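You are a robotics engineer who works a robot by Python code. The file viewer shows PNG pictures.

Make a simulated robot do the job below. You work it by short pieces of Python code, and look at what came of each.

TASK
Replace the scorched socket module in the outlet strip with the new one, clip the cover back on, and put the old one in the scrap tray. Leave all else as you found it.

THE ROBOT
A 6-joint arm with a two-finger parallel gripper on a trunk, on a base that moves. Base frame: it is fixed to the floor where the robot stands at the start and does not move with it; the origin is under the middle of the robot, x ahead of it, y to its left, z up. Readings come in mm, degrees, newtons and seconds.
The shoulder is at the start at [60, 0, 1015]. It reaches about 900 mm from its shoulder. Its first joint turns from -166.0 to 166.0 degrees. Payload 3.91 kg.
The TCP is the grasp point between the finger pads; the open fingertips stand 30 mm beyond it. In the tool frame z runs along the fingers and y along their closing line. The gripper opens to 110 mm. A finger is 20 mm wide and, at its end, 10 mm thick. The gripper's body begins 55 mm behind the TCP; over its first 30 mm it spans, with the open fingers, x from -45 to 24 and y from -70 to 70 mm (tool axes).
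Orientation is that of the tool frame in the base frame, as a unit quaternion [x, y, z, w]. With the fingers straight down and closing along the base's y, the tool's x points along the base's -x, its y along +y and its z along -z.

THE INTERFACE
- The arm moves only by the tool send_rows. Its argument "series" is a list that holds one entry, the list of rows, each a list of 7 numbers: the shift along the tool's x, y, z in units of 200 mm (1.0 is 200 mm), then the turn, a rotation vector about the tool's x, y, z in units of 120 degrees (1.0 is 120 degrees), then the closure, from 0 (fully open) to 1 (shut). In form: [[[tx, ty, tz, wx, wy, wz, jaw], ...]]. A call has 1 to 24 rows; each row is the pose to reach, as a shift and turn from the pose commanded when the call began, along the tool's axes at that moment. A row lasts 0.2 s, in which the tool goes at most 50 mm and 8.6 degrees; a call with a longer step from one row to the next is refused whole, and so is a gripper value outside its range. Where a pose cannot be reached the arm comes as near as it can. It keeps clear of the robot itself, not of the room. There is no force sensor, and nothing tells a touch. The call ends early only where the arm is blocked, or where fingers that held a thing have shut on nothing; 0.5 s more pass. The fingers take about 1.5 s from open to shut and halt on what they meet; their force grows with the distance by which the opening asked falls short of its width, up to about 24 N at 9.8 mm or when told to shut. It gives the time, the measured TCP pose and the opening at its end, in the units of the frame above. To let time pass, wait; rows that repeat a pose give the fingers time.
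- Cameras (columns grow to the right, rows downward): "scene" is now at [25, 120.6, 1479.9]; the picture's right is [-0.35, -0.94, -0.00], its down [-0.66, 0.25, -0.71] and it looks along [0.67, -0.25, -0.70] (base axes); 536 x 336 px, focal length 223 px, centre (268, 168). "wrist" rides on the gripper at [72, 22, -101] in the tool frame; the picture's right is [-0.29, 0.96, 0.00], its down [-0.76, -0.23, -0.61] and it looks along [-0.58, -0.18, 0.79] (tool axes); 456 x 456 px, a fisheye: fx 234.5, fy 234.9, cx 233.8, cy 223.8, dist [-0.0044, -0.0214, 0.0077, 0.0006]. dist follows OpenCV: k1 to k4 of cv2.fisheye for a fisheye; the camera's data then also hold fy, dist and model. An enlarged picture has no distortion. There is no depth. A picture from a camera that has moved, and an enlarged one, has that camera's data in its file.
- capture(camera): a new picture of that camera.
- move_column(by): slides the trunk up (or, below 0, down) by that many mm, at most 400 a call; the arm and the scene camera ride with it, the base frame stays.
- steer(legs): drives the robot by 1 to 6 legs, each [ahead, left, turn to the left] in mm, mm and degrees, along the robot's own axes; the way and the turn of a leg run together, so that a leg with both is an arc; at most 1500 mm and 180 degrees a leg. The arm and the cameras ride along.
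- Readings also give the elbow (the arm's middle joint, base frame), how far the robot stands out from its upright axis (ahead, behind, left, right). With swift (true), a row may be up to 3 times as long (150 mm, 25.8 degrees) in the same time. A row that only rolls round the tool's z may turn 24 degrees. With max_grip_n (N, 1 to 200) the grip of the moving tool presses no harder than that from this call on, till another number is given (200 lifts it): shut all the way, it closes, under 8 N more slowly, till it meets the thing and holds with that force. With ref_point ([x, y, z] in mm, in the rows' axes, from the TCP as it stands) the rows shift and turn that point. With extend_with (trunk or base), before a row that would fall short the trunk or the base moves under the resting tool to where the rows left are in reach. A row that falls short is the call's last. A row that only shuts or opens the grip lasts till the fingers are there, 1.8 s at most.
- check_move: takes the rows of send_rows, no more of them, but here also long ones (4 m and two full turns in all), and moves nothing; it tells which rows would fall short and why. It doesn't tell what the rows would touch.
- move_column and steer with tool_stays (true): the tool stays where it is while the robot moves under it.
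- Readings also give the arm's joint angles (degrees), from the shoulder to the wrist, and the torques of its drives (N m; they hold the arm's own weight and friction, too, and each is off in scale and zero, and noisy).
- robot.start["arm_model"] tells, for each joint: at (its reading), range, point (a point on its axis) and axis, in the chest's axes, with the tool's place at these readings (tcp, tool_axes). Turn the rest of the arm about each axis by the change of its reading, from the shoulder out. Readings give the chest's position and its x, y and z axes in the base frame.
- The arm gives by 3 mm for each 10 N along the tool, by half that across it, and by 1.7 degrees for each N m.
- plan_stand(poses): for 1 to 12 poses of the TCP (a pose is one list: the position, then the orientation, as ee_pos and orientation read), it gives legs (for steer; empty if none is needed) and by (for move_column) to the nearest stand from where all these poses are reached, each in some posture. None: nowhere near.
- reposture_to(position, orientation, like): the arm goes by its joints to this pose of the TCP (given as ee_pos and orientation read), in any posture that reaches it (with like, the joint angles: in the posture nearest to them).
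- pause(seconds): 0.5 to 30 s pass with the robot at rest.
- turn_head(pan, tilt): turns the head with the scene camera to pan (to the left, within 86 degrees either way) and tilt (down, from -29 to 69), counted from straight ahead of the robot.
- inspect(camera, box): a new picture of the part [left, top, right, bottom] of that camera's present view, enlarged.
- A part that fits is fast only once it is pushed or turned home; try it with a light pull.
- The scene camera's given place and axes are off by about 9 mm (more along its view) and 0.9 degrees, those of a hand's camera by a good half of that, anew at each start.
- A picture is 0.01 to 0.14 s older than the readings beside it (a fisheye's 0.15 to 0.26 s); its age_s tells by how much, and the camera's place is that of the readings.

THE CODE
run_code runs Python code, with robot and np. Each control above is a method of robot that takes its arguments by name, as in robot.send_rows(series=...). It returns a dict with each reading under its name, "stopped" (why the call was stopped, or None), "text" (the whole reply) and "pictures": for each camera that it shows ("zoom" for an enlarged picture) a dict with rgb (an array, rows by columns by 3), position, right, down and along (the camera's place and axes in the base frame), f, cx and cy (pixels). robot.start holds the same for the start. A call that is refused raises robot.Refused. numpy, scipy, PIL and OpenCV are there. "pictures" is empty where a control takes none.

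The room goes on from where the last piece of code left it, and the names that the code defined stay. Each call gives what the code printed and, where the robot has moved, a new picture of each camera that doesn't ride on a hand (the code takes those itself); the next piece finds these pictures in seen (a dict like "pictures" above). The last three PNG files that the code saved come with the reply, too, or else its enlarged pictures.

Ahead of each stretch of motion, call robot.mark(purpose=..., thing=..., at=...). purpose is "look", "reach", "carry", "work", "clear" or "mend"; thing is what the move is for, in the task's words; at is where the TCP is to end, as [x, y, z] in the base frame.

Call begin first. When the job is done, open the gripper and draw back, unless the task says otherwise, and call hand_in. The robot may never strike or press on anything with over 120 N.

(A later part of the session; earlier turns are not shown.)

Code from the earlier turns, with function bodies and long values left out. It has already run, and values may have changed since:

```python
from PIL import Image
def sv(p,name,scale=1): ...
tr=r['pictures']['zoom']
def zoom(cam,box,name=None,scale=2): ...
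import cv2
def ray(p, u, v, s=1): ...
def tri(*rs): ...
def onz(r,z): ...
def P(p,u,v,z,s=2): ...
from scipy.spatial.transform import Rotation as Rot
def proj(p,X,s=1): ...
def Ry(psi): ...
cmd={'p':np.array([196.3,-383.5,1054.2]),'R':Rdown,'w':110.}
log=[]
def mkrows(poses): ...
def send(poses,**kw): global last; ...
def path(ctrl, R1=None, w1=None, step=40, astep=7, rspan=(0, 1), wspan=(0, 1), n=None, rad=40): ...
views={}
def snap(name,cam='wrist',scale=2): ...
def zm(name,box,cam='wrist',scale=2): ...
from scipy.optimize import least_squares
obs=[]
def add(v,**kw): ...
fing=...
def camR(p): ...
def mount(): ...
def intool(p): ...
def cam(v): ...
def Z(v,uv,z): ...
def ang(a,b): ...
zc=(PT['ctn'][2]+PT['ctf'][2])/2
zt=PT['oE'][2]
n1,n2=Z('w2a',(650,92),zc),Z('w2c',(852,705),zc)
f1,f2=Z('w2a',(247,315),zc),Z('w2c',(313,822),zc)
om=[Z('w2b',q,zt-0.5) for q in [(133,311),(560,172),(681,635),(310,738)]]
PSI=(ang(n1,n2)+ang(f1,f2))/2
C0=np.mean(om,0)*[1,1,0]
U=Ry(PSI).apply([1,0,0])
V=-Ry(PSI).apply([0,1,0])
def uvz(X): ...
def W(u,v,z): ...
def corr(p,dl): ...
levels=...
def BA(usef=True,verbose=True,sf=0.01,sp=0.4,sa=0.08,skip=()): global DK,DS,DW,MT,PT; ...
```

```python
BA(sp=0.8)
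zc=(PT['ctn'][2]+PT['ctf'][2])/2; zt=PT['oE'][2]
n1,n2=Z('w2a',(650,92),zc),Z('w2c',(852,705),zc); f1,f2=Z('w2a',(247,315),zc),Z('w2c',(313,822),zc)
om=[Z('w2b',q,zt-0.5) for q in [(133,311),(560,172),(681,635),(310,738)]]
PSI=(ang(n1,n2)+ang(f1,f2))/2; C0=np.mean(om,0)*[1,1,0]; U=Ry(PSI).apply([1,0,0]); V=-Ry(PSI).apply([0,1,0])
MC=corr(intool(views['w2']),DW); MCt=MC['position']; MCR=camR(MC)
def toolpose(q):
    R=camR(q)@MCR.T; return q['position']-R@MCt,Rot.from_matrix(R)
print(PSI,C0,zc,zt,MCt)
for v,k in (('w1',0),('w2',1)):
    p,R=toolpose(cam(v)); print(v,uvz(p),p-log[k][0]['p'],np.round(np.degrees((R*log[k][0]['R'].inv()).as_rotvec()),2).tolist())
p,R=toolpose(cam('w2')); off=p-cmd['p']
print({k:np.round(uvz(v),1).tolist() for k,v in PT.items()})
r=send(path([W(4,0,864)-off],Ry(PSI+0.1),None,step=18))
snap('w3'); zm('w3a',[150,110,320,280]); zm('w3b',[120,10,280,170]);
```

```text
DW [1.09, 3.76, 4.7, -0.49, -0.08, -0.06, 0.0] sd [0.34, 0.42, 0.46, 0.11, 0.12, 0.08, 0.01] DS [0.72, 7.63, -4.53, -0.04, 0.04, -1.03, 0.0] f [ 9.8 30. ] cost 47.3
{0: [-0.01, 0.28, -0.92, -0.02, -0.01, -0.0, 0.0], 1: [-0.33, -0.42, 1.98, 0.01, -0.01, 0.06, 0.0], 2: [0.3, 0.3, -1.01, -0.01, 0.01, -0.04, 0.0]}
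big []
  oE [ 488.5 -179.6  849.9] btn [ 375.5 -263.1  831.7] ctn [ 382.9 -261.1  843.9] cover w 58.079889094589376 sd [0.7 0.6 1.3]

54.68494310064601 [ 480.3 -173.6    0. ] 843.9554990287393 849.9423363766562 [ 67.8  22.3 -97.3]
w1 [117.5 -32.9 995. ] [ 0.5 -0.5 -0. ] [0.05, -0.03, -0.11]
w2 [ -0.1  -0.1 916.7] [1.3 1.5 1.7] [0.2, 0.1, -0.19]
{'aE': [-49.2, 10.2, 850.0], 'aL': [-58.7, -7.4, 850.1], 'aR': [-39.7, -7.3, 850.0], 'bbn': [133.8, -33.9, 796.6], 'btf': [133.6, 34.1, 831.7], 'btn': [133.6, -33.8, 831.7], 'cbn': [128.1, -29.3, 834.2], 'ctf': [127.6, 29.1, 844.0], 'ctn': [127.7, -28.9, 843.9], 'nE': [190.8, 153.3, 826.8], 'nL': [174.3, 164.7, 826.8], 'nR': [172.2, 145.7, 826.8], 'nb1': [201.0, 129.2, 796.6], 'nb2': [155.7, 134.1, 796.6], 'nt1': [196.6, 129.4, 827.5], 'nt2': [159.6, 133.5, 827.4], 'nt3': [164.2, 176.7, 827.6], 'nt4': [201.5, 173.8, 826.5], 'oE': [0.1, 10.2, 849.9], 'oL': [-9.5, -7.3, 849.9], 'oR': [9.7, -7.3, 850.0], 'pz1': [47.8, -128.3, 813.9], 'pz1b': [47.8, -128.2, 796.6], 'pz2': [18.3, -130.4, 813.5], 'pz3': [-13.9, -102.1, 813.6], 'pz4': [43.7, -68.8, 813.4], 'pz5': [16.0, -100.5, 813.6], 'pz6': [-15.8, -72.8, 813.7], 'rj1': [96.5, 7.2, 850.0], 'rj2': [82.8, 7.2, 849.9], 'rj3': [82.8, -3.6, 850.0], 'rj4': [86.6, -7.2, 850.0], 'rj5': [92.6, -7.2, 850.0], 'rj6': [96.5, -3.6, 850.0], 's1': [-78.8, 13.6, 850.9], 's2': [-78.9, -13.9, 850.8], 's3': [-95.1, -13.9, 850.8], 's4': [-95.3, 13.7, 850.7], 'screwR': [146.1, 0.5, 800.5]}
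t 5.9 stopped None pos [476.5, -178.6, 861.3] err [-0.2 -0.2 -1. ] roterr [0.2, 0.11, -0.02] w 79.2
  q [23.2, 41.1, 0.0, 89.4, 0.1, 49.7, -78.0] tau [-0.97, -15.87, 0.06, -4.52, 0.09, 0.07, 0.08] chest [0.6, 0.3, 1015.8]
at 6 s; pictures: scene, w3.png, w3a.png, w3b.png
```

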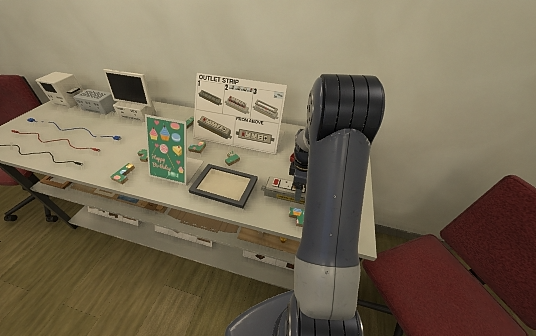

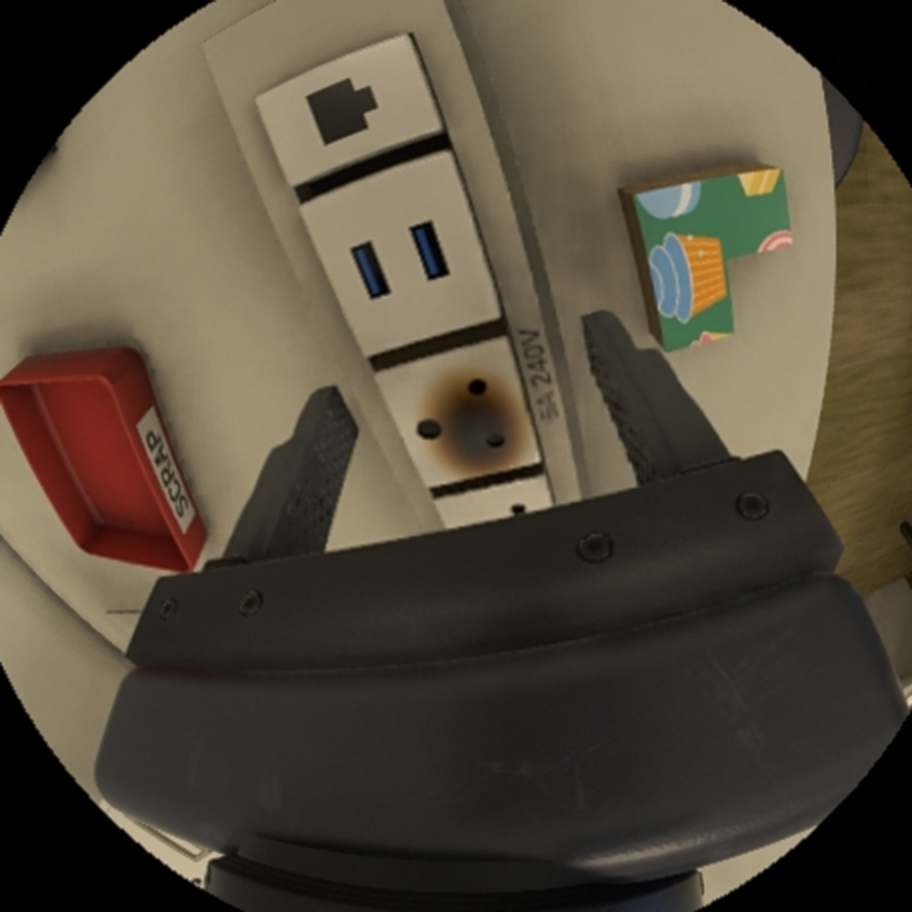

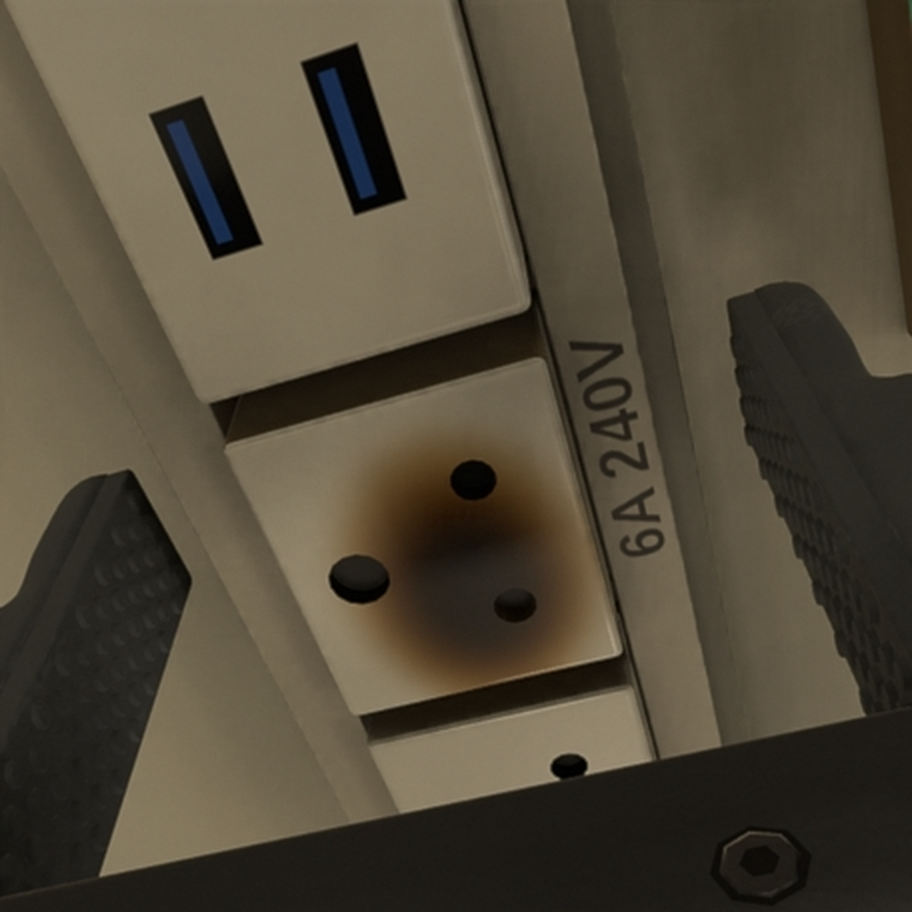

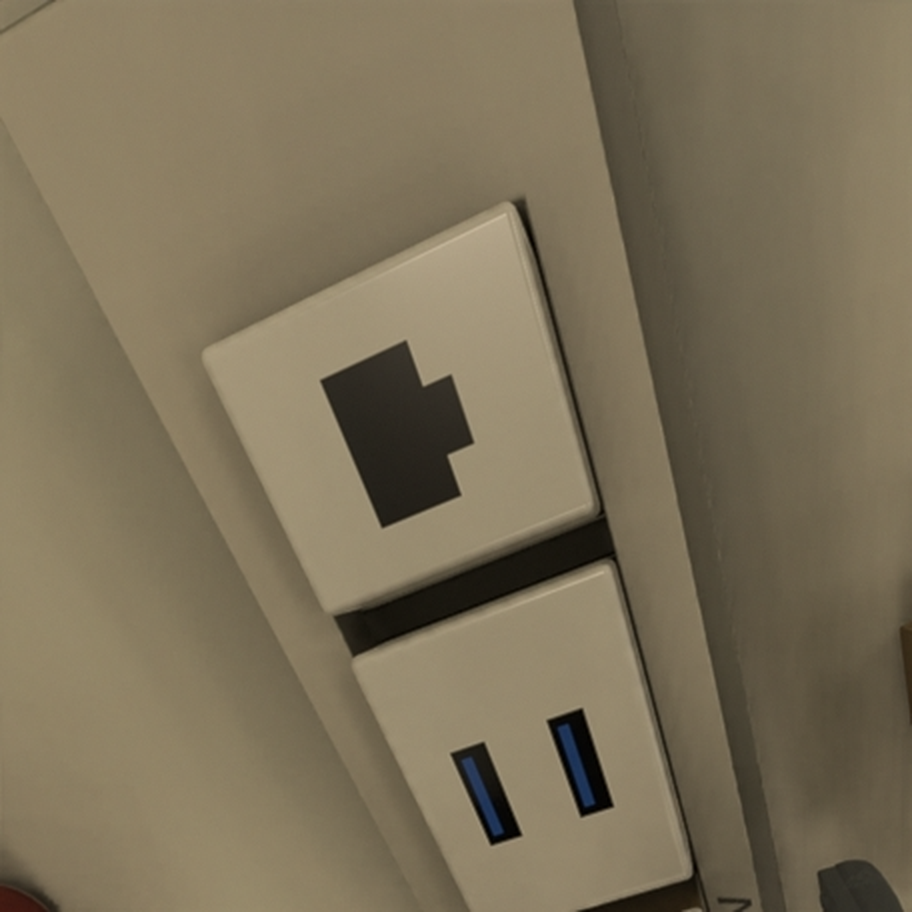

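```python
add('w3a',oE=(359.5,579),oR=(473,480),oL=(515.5,605.5),aR=(569,766.5),u1=(149,114),u2=(213,260),u3=(407,199),u4=(357,43))
add('w3b',rj1=(320,380),rj2=(382,528.5),rj3=(462,495),rj4=(474.5,443),rj5=(452,374),rj6=(406.5,340),u1=(450,753),u2=(491.5,846),u3=(614,807),u4=(583,708))
add('w1b',u1=(127,311),u2=(196.5,379),u3=(316,291),u4=(248,219))
add('w2a',u1=(585,855),u4=(695,814)); add('w2f',u2=(267.5,81),u3=(410.5,33))
BA(sp=0.8)
MC=corr(intool(views['w2']),DW); MCt=MC['position']; MCR=camR(MC)
for v,k in (('w1',0),('w2',1),('w3',2)):
    p,R=toolpose(cam(v)); print(v,uvz(p),p-log[k][0]['p'],np.round(np.degrees((R*Ry(PSI).inv()).as_rotvec()),2).tolist())
print({k:np.round(uvz(PT[k]),1).tolist() for k in ('oE','oL','oR','aE','ctn','ctf','btn','btf','cbn','rj1','rj4','s1','s2','bbn')})
```

```text
DW [0.97, 3.13, 4.81, -0.53, -0.12, -0.06, 0.0] sd [0.32, 0.41, 0.46, 0.1, 0.11, 0.08, 0.01] DS [0.74, 8.19, -4.76, -0.01, 0.04, -1.02, -0.0] f [ 9.8 30. ] cost 49.2
{0: [-0.07, 0.4, -0.96, -0.02, -0.01, 0.0, 0.0], 1: [-0.37, -0.21, 2.09, 0.01, -0.0, 0.05, 0.0], 2: [0.23, 0.55, -0.87, -0.01, 0.02, -0.06, 0.0], 3: [0.29, -0.48, -0.15, 0.0, -0.01, 0.03, 0.0]}
big []
  oE [ 488.7 -179.8  849.4] btn [ 375.6 -263.4  831.1] ctn [ 383.  -261.3  843.3] cover w 58.139392276782104 sd [0.6 0.5 1. ]

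w1 [117.8 -32.8 994.6] [ 0.5 -0.7 -0.4] [0.07, -0.05, -24.78]
w2 [  0.    0.2 916.3] [1.4 1.3 1.3] [0.22, 0.08, -0.36]
w3 [  5.4  -0.9 862.4] [-0.2  0.9  0.1] [0.15, 0.18, 0.05]
{'oE': [0.2, 10.5, 849.4], 'oL': [-9.4, -7.0, 849.4], 'oR': [9.8, -7.0, 849.4], 'aE': [-49.2, 10.5, 849.5], 'ctn': [127.9, -28.7, 843.3], 'ctf': [127.7, 29.5, 843.5], 'btn': [133.7, -33.5, 831.1], 'btf': [133.8, 34.4, 831.1], 'cbn': [128.2, -29.1, 833.6], 'rj1': [96.6, 7.5, 849.5], 'rj4': [86.8, -6.9, 849.4], 's1': [-78.8, 13.9, 850.4], 's2': [-78.9, -13.6, 850.3], 'bbn': [133.9, -33.6, 796.0]}
at 6 s; pictures: none, as the robot has not moved
```

```python
pg=cmd['p']+1.1*V+[0,0,0.9]
r=send([(pg,cmd['R'],74),(pg,cmd['R'],0)])
snap('w4'); zm('w4a',[150,110,320,280]); zm('w4b',[95,0,255,160]);
```

```text
t 6.9 stopped None pos [476.7, -177.4, 862.5] err [-0.9  1.6 -0.7] roterr [-0.05, -0.15, -0.02] w 67.7
  q [23.2, 40.9, 0.0, 89.6, 0.2, 49.2, -78.1] tau [0.83, -16.73, -0.28, -5.81, -0.21, -0.22, 0.09] chest [0.6, 0.5, 1015.8]
at 7 s; pictures: scene, w4.png, w4a.png, w4b.png
```

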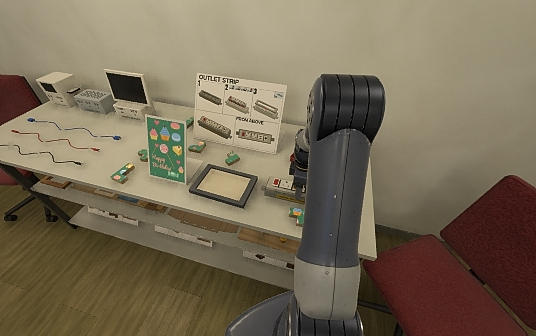

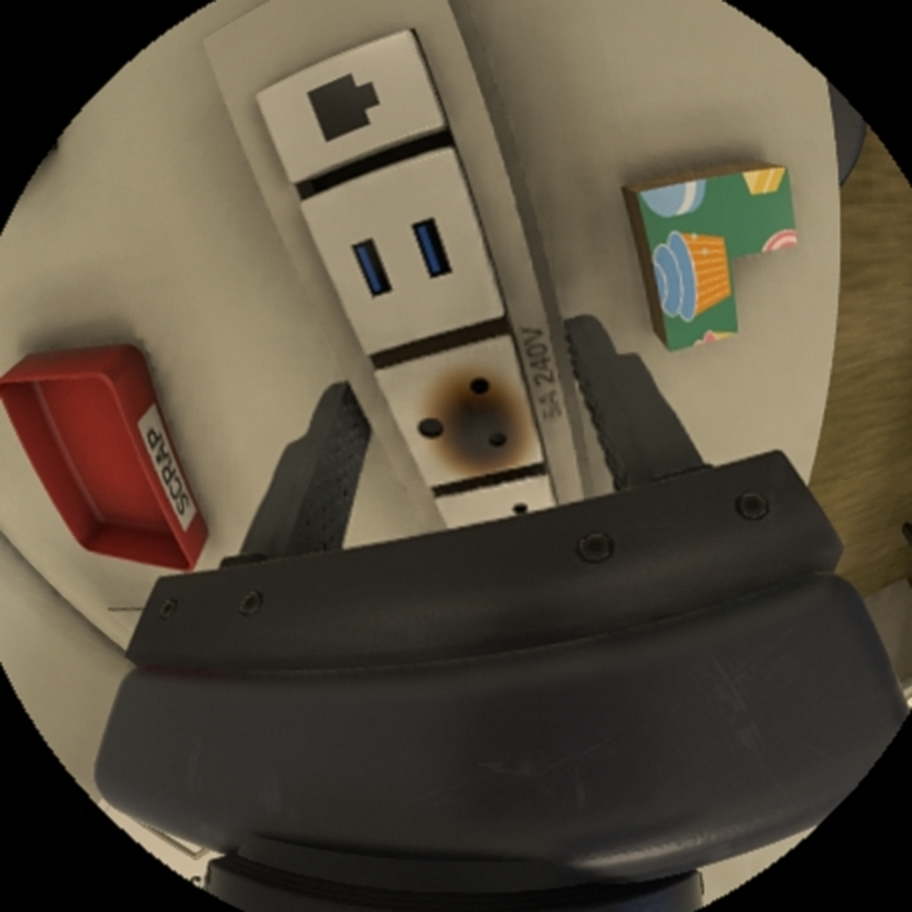

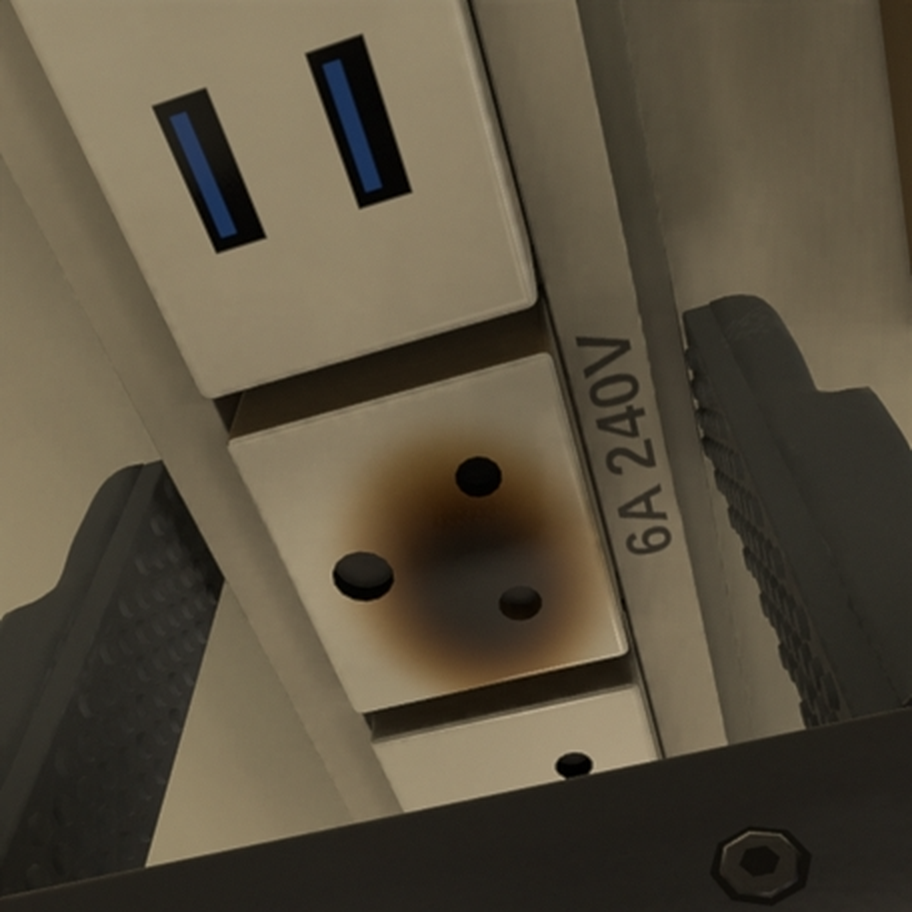

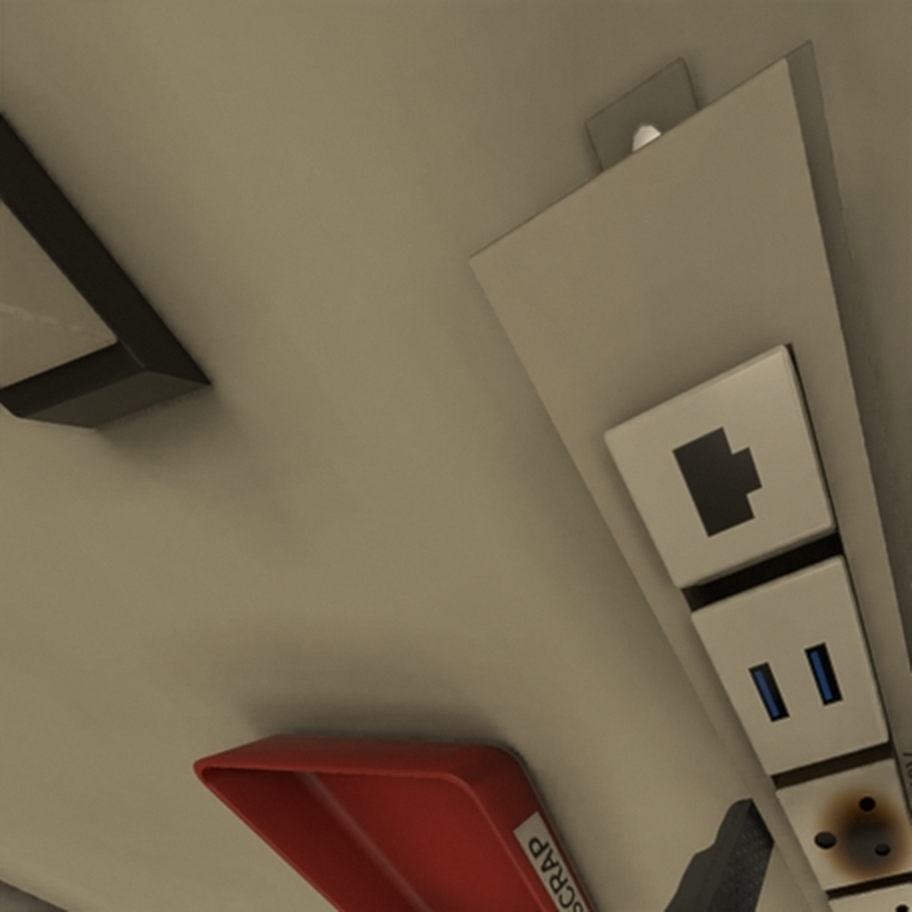

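```python
def pnp(ob,show=True):
    def res(x): return np.concatenate([proj(corr(views[v],DW+np.r_[x,0]),PT[k],2)-uv for v,k,uv in ob]+[x/[2,2,2,.2,.2,.2]])
    s=least_squares(res,np.zeros(6)); v=ob[0][0]; DK[views[v]['k']]=np.r_[s.x,0]
    p,R=toolpose(cam(v)); rv=np.degrees((R*Ry(PSI).inv()).as_rotvec())
    if show: print('tool uvz',np.round(uvz(p),2).tolist(),'rot about u,v,z',np.round([rv@U,rv@V,rv[2]],2).tolist(),'cmd uvz',np.round(uvz(log[views[v]['k']-1][0]['p']),2).tolist(),'rms',round(float(np.sqrt(np.mean(s.fun**2))),2))
    return p,R
def obsk(k): return [o for o in obs if views[o[0]]['k']==k and not views[o[0]].get('scene') and o[1] in PT]
add('w4a',oE=(363.5,576),oR=(478.5,476.5),oL=(520.5,603),aR=(574,765),u1=(152,105),u2=(216.5,254),u3=(412.5,192),u4=(362,34))
add('w4b',rj1=(672,450),rj2=(708.5,537),rj3=(754.5,517),rj4=(762,486),rj5=(749.5,447),rj6=(722.5,427),ctn=(786,58),btn=(811,40))
for k in (1,2,3,4): pnp(obsk(k))
zm('w4c',[265,150,335,220]); zm('w4d',[145,175,215,245]);
for v,sg in (('w4c',-1),('w4d',1)):
    im=cv2.resize(views[v]['rgb'],None,fx=2,fy=2,interpolation=cv2.INTER_CUBIC); im=np.clip(im.astype(float)*2,0,255).astype(np.uint8)
    for u in (-10,0,10,20,30):
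        q=proj(cam(v),W(u,0.4+sg*34,831.1),2); cv2.circle(im,tuple(int(x) for x in q),2,(255,0,0),-1)
    Image.fromarray(im).save(v+'.png')
```

```text
tool uvz [117.76, -32.76, 994.57] rot about u,v,z [-0.01, 0.08, -24.78] cmd uvz [117.43, -33.58, 995.0] rms 0.45
tool uvz [0.04, 0.17, 916.28] rot about u,v,z [-0.18, 0.13, -0.36] cmd uvz [1.89, -0.24, 915.0] rms 0.5
tool uvz [5.4, -0.89, 862.42] rot about u,v,z [-0.25, 0.03, 0.04] cmd uvz [6.01, -0.16, 862.33] rms 0.24
tool uvz [4.73, -0.2, 861.74] rot about u,v,z [0.33, 0.18, 0.02] cmd uvz [6.01, 0.94, 863.23] rms 0.44
at 7 s; pictures: w4c.png, w4d.png
```

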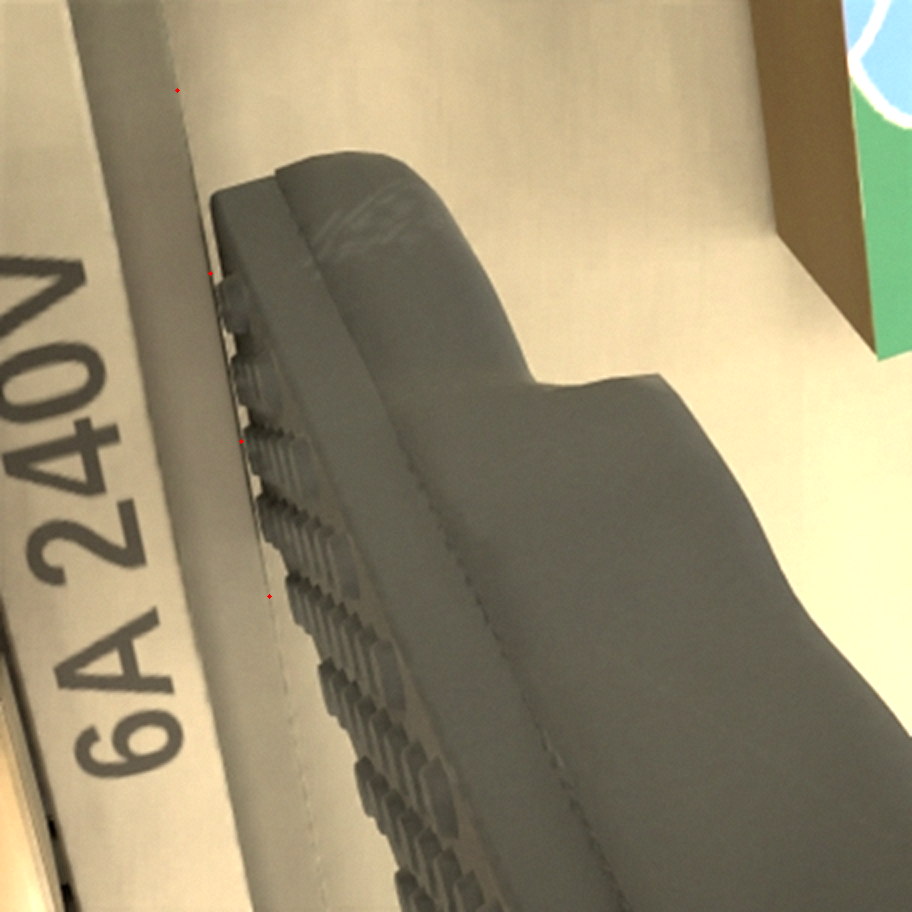

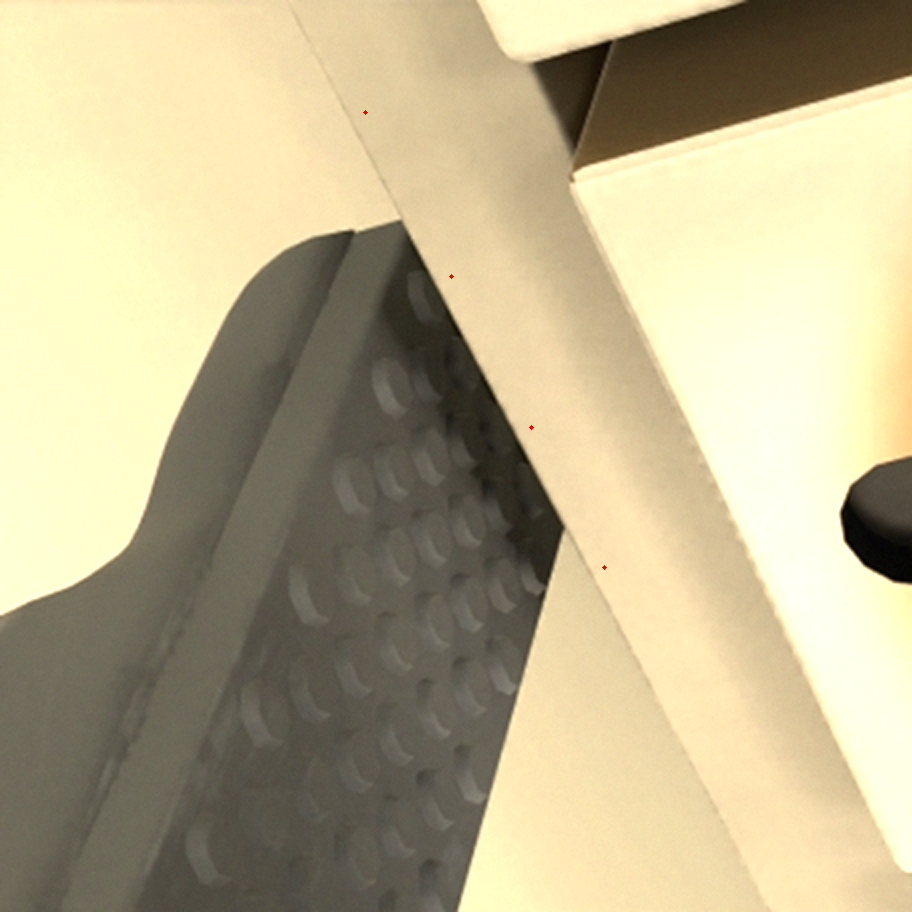

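```python
pg=cmd['p']+[0,0,2.8]-0.2*V
robot.mark(purpose='mend',thing='cover of the outlet strip',at=pg.round().tolist())
r=send([(cmd['p'],cmd['R'],72),(pg,cmd['R'],72),(pg,cmd['R'],72),(pg,cmd['R'],72),(pg,cmd['R'],0)])
snap('w5'); zm('w5a',[150,110,320,280]); zm('w5b',[95,0,255,160]);
```

```text
t 9.0 stopped None pos [476.7, -177.1, 866.9] err [-0.7  1.8  0.9] roterr [0.1, 0.05, -0.02] w 56.8
  q [23.2, 40.7, 0.0, 89.4, 0.1, 49.9, -78.0] tau [-1.13, -17.04, -0.37, -5.52, 0.3, -0.52, 0.08] chest [0.4, 0.3, 1015.8]
at 9 s; pictures: scene, w5.png, w5a.png, w5b.png
```

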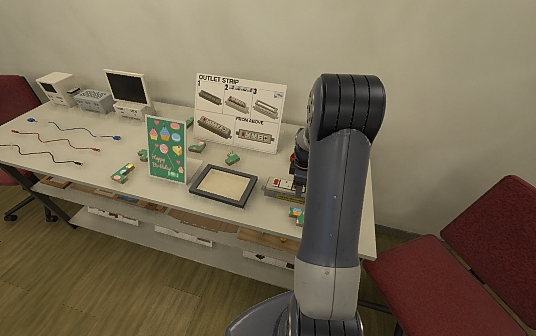

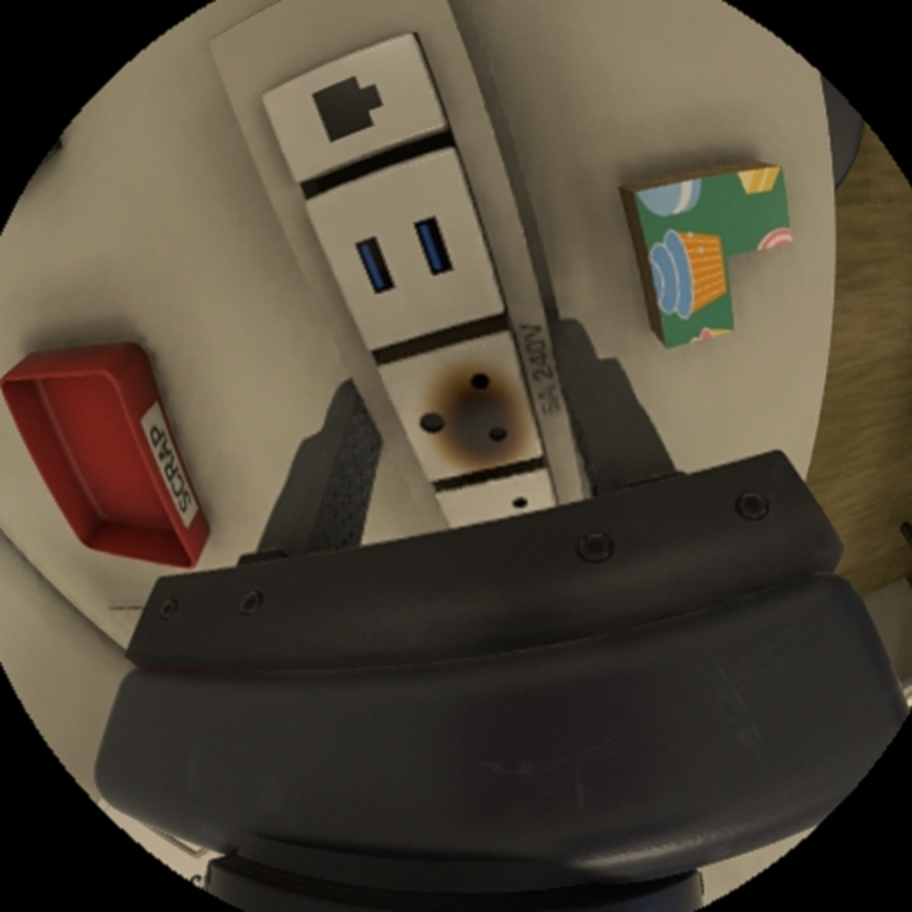

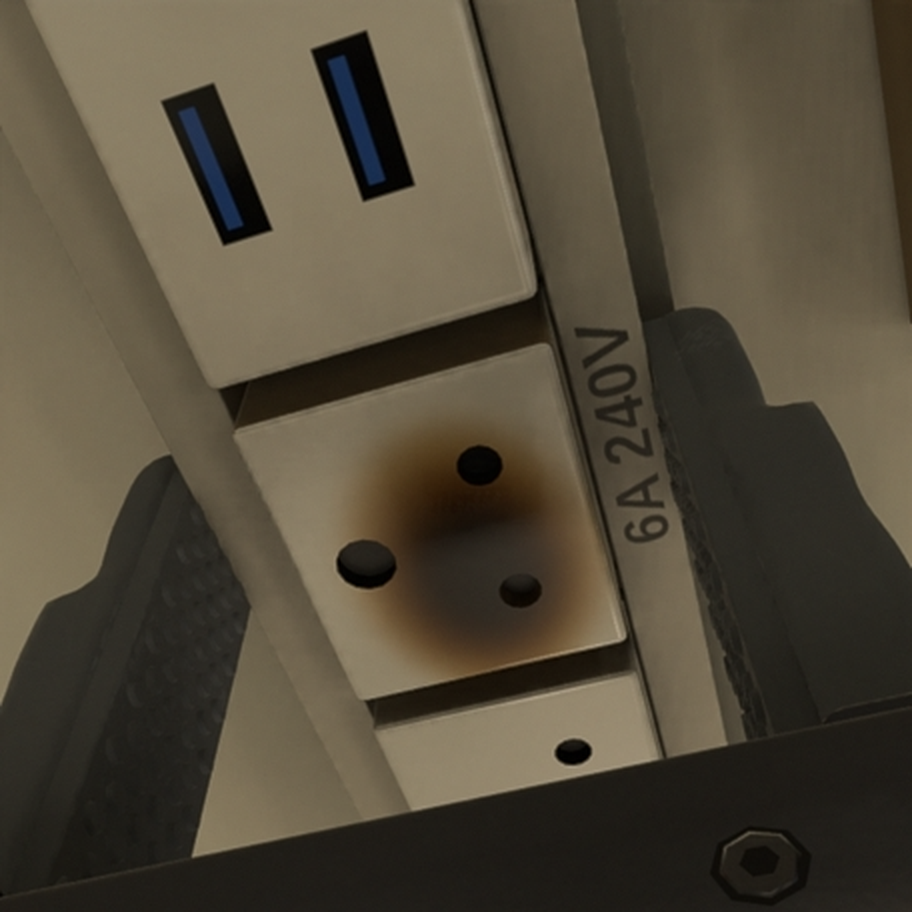

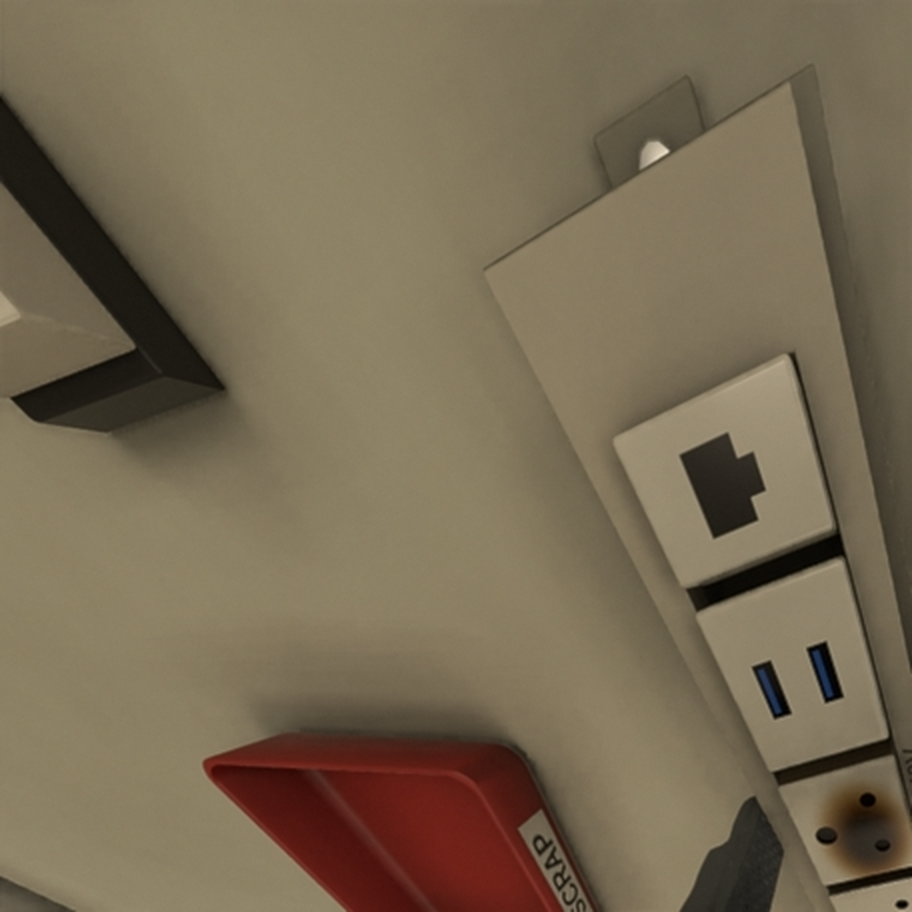

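```python
add('w5a',oE=(366.5,564),oR=(479.5,465.5),oL=(520.5,590.5),aR=(573.5,751.5),u1=(161,101),u2=(223,246),u3=(415,185),u4=(366,31))
add('w5b',rj1=(679,455),rj2=(714,539),rj3=(758.5,520),rj4=(766,490),rj5=(753.5,452),rj6=(727.5,432.5),ctn=(789,81),btn=(814,64))
pC,RC=pnp(obsk(5)); cmdC=dict(cmd)
robot.mark(purpose='work',thing='cover of the outlet strip',at=(cmd['p']+[0,0,38]).round().tolist())
r=send([(cmdC['p']+[0,0,h],cmd['R'],0) for h in (1.5,3.5,6,9,12,16,21,27,33,38)])
snap('w6'); zm('w6a',[150,110,320,280]); zm('w6b',[95,0,255,160]);
```

```text
tool uvz [5.04, -0.08, 864.73] rot about u,v,z [0.14, 0.15, 0.0] cmd uvz [6.01, 0.74, 866.03] rms 0.5
t 11.5 stopped None pos [477.1, -178.2, 904.2] err [-0.3  0.7  0.2] roterr [0.0, 0.0, -0.02] w 56.8
  q [23.2, 36.6, 0.0, 87.9, 0.1, 55.5, -78.0] tau [-1.09, -15.82, 0.06, -4.84, 0.09, 0.14, 0.1] chest [0.5, 0.3, 1015.8]
at 11 s; pictures: scene, w6.png, w6a.png, w6b.png
```

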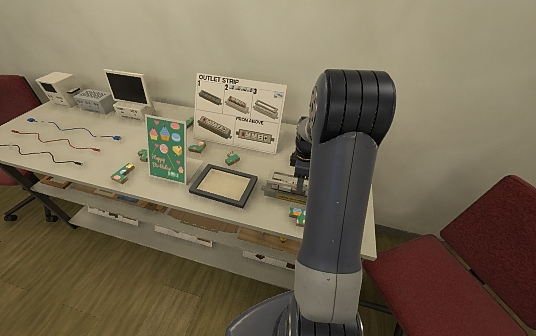

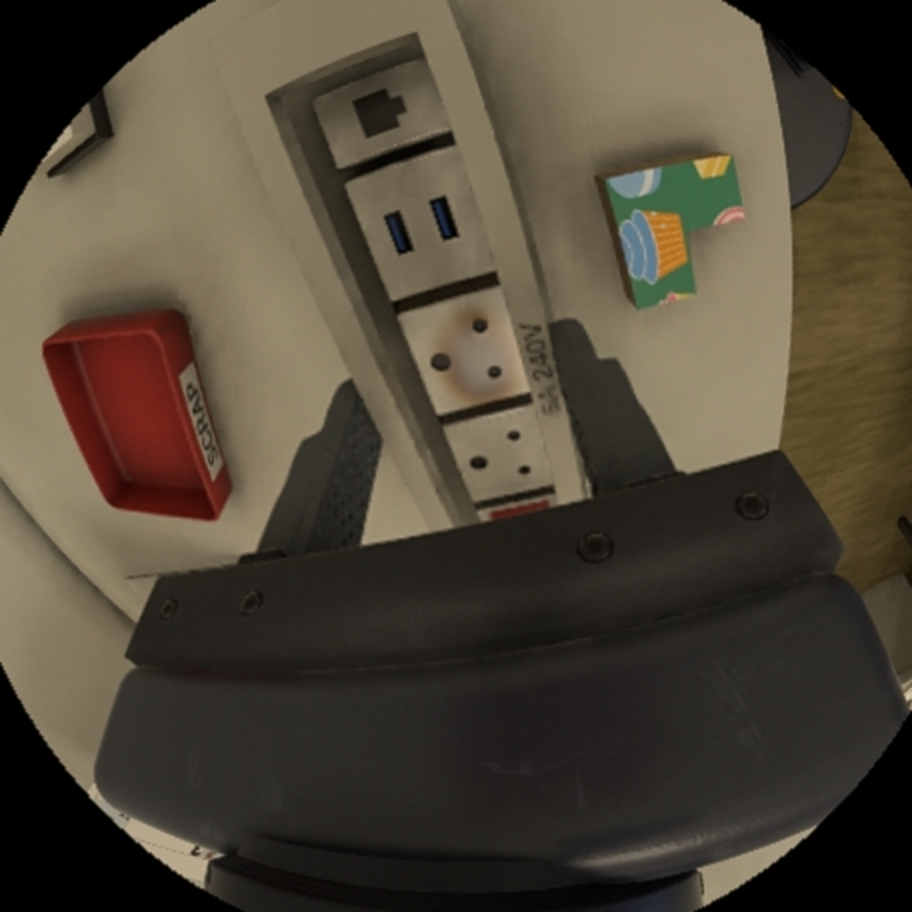

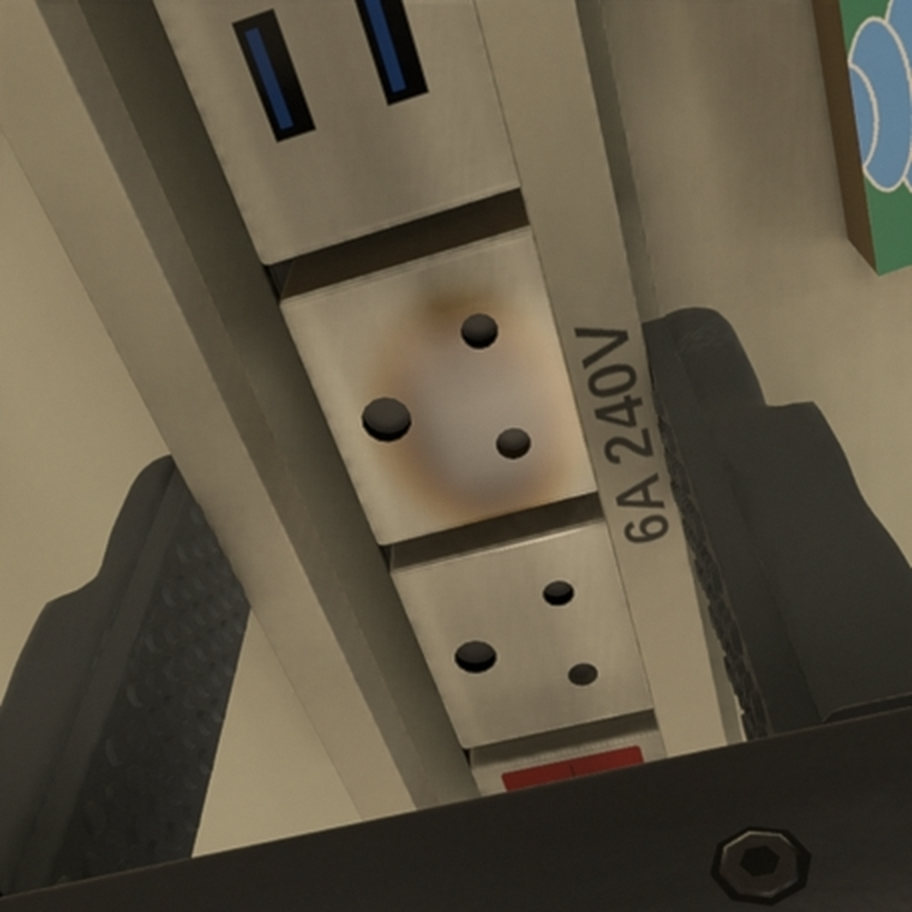

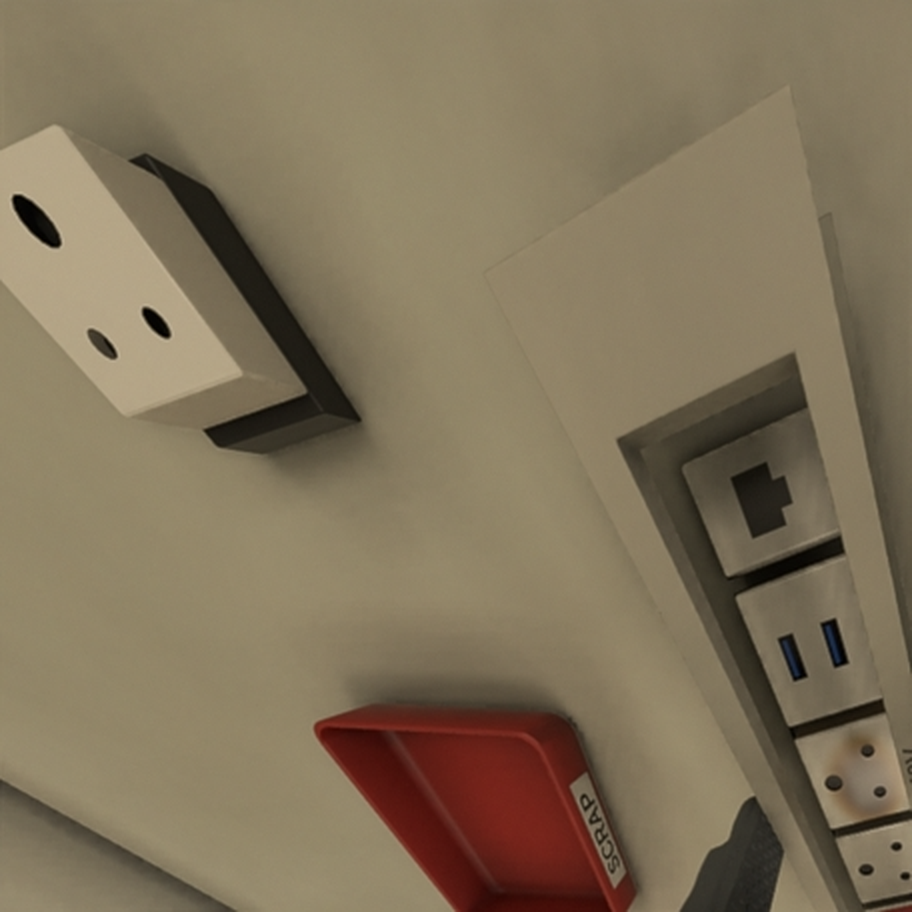

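```python
add('w6a',oE=(386.5,419.5),oR=(479,330.5),oL=(513,443),aR=(558,593),aE=(475.5,656.5),aL=(582.5,674),u1=(232,23),u2=(278,142),u3=(429,91))
add('w6b',rj1=(730,478),rj2=(753.5,538),rj3=(787,524),rj4=(793,502),rj5=(784.5,476),rj6=(766,462),btn=(830,212))
pnp(obsk(6))
p=zm('s6',[250,150,322,205],'scene'); p['scene']=True
# tray rim and foot as lines on assumed heights
for z in (822,825,828):
    print(z,'w2e',[uvz(Z('w2e',q,z))[:2] for q in [(200,312),(540,321),(620,385),(755,690),(700,753),(500,747),(400,692),(150,362)]])
    print('   scene',[uvz(onz(ray(cam('tr'),*q,1),z))[:2] for q in [(262,137),(228,178),(195,180),(90,132),(84,107),(120,70),(160,66),(250,106)]])
print('foot',[uvz(Z('w2e',q,796))[:2] for q in [(690,345),(800,650),(300,267),(600,283)]])
print('frame',[uvz(onz(ray(cam('s0'),*q,2.5),808)) for q in [(523,410),(644,441),(608,516)]])
print('card',[uvz(onz(ray(cam('s0'),*q,2.5),796)) for q in [(484,344),(691,385),(712,325)]])
```

```text
tool uvz [5.03, 0.79, 902.75] rot about u,v,z [0.03, 0.15, 0.06] cmd uvz [6.01, 0.74, 904.03] rms 0.61
822 w2e [array([ 77.3, 216.5]), array([ 54.3, 149.2]), array([ 37.6, 143.4]), array([-48.3, 173.8]), array([-64.9, 206.5]), array([-44.7, 262.4]), array([-18.5, 271.5]), array([ 72.6, 238. ])]
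   scene [array([ 77.2, 209.9]), array([ 56.9, 156.4]), array([ 33.3, 147.2]), array([-52.8, 177.8]), array([-63.1, 205.7]), array([-43.5, 259.7]), array([-12.5, 274.2]), array([ 64.5, 244.4])]
825 w2e [array([ 77.1, 212.8]), array([ 54.5, 146.5]), array([ 38.1, 140.8]), array([-46.5, 170.8]), array([-62.9, 202.9]), array([-42.9, 257.9]), array([-17.2, 266.9]), array([ 72.5, 234. ])]
   scene [array([ 77. , 206.4]), array([ 56.8, 153.1]), array([ 33.2, 144. ]), array([-52.5, 174.5]), array([-62.6, 202.2]), array([-43.2, 255.9]), array([-12.3, 270.4]), array([ 64.3, 240.8])]
828 w2e [array([ 77., 209.]), array([ 54.7, 143.8]), array([ 38.5, 138.2]), array([-44.7, 167.7]), array([-60.8, 199.3]), array([-41.2, 253.4]), array([-15.8, 262.3]), array([ 72.5, 229.9])]
   scene [array([ 76.8, 202.9]), array([ 56.6, 149.9]), array([ 33.2, 140.8]), array([-52.1, 171.2]), array([-62.2, 198.8]), array([-42.8, 252.2]), array([-12.2, 266.6]), array([ 64.1, 237.1])]
foot [array([ 36.7, 141.8]), array([-54.2, 176.1]), array([ 79.2, 216.1]), array([ 55.4, 151.9])]
frame [array([-397.2,   56.6,  808. ]), array([-174.5,   44.9,  808. ]), array([-180. , -111.9,  808. ])]
card [array([-564.6,  219.9,  796. ]), array([-137. ,  215.8,  796. ]), array([-140.9,  414.1,  796. ])]
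at 11 s; pictures: s6.png
```

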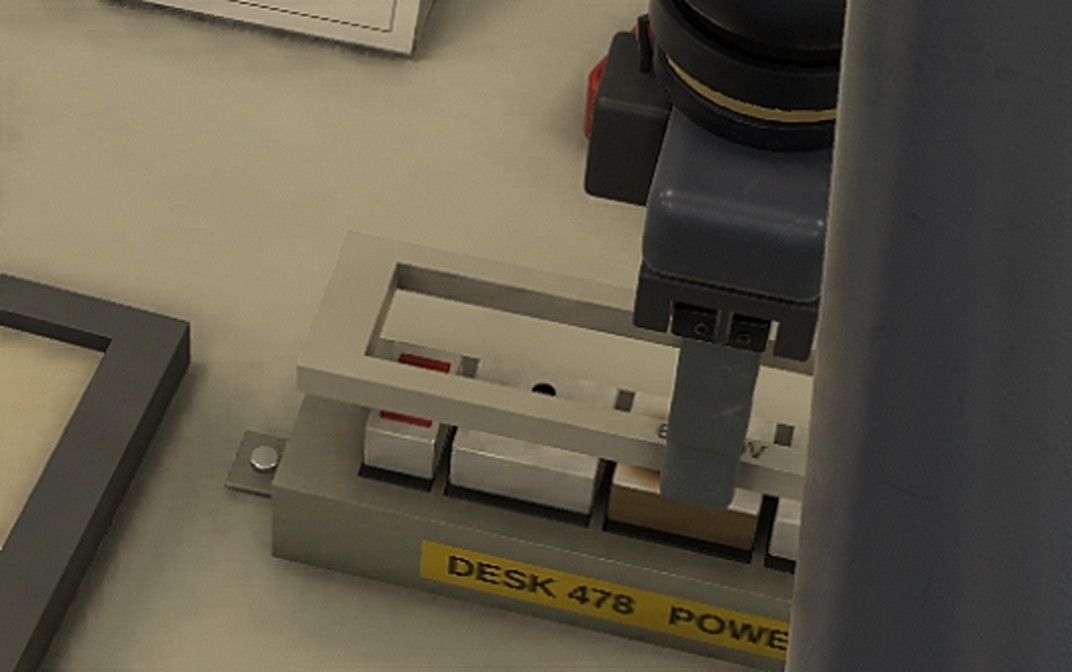

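```python
pP=cmdC['p']+(-30)*U+95*V+[0,0,-37]
robot.mark(purpose='carry',thing='cover of the outlet strip',at=pP.round().tolist())
r=send(path([pP*[1,1,0]+[0,0,906],pP],step=22,rad=28)+[(pP,cmd['R'],0)])
snap('w7'); zm('w7a',[150,110,320,280]); zm('w7b',[95,0,255,160]);
```

```text
t 13.7 stopped None pos [572.7, -207.5, 830.1] err [0.4 1.9 1.1] roterr [0.0, 0.0, -0.02] w 56.8
  q [22.2, 56.2, 0.0, 66.5, 0.1, 57.2, -77.0] tau [-0.9, -19.35, -0.03, -4.52, 0.1, 0.08, 0.09] chest [0.8, 0.2, 1015.9]
at 14 s; pictures: scene, w7.png, w7a.png, w7b.png
```

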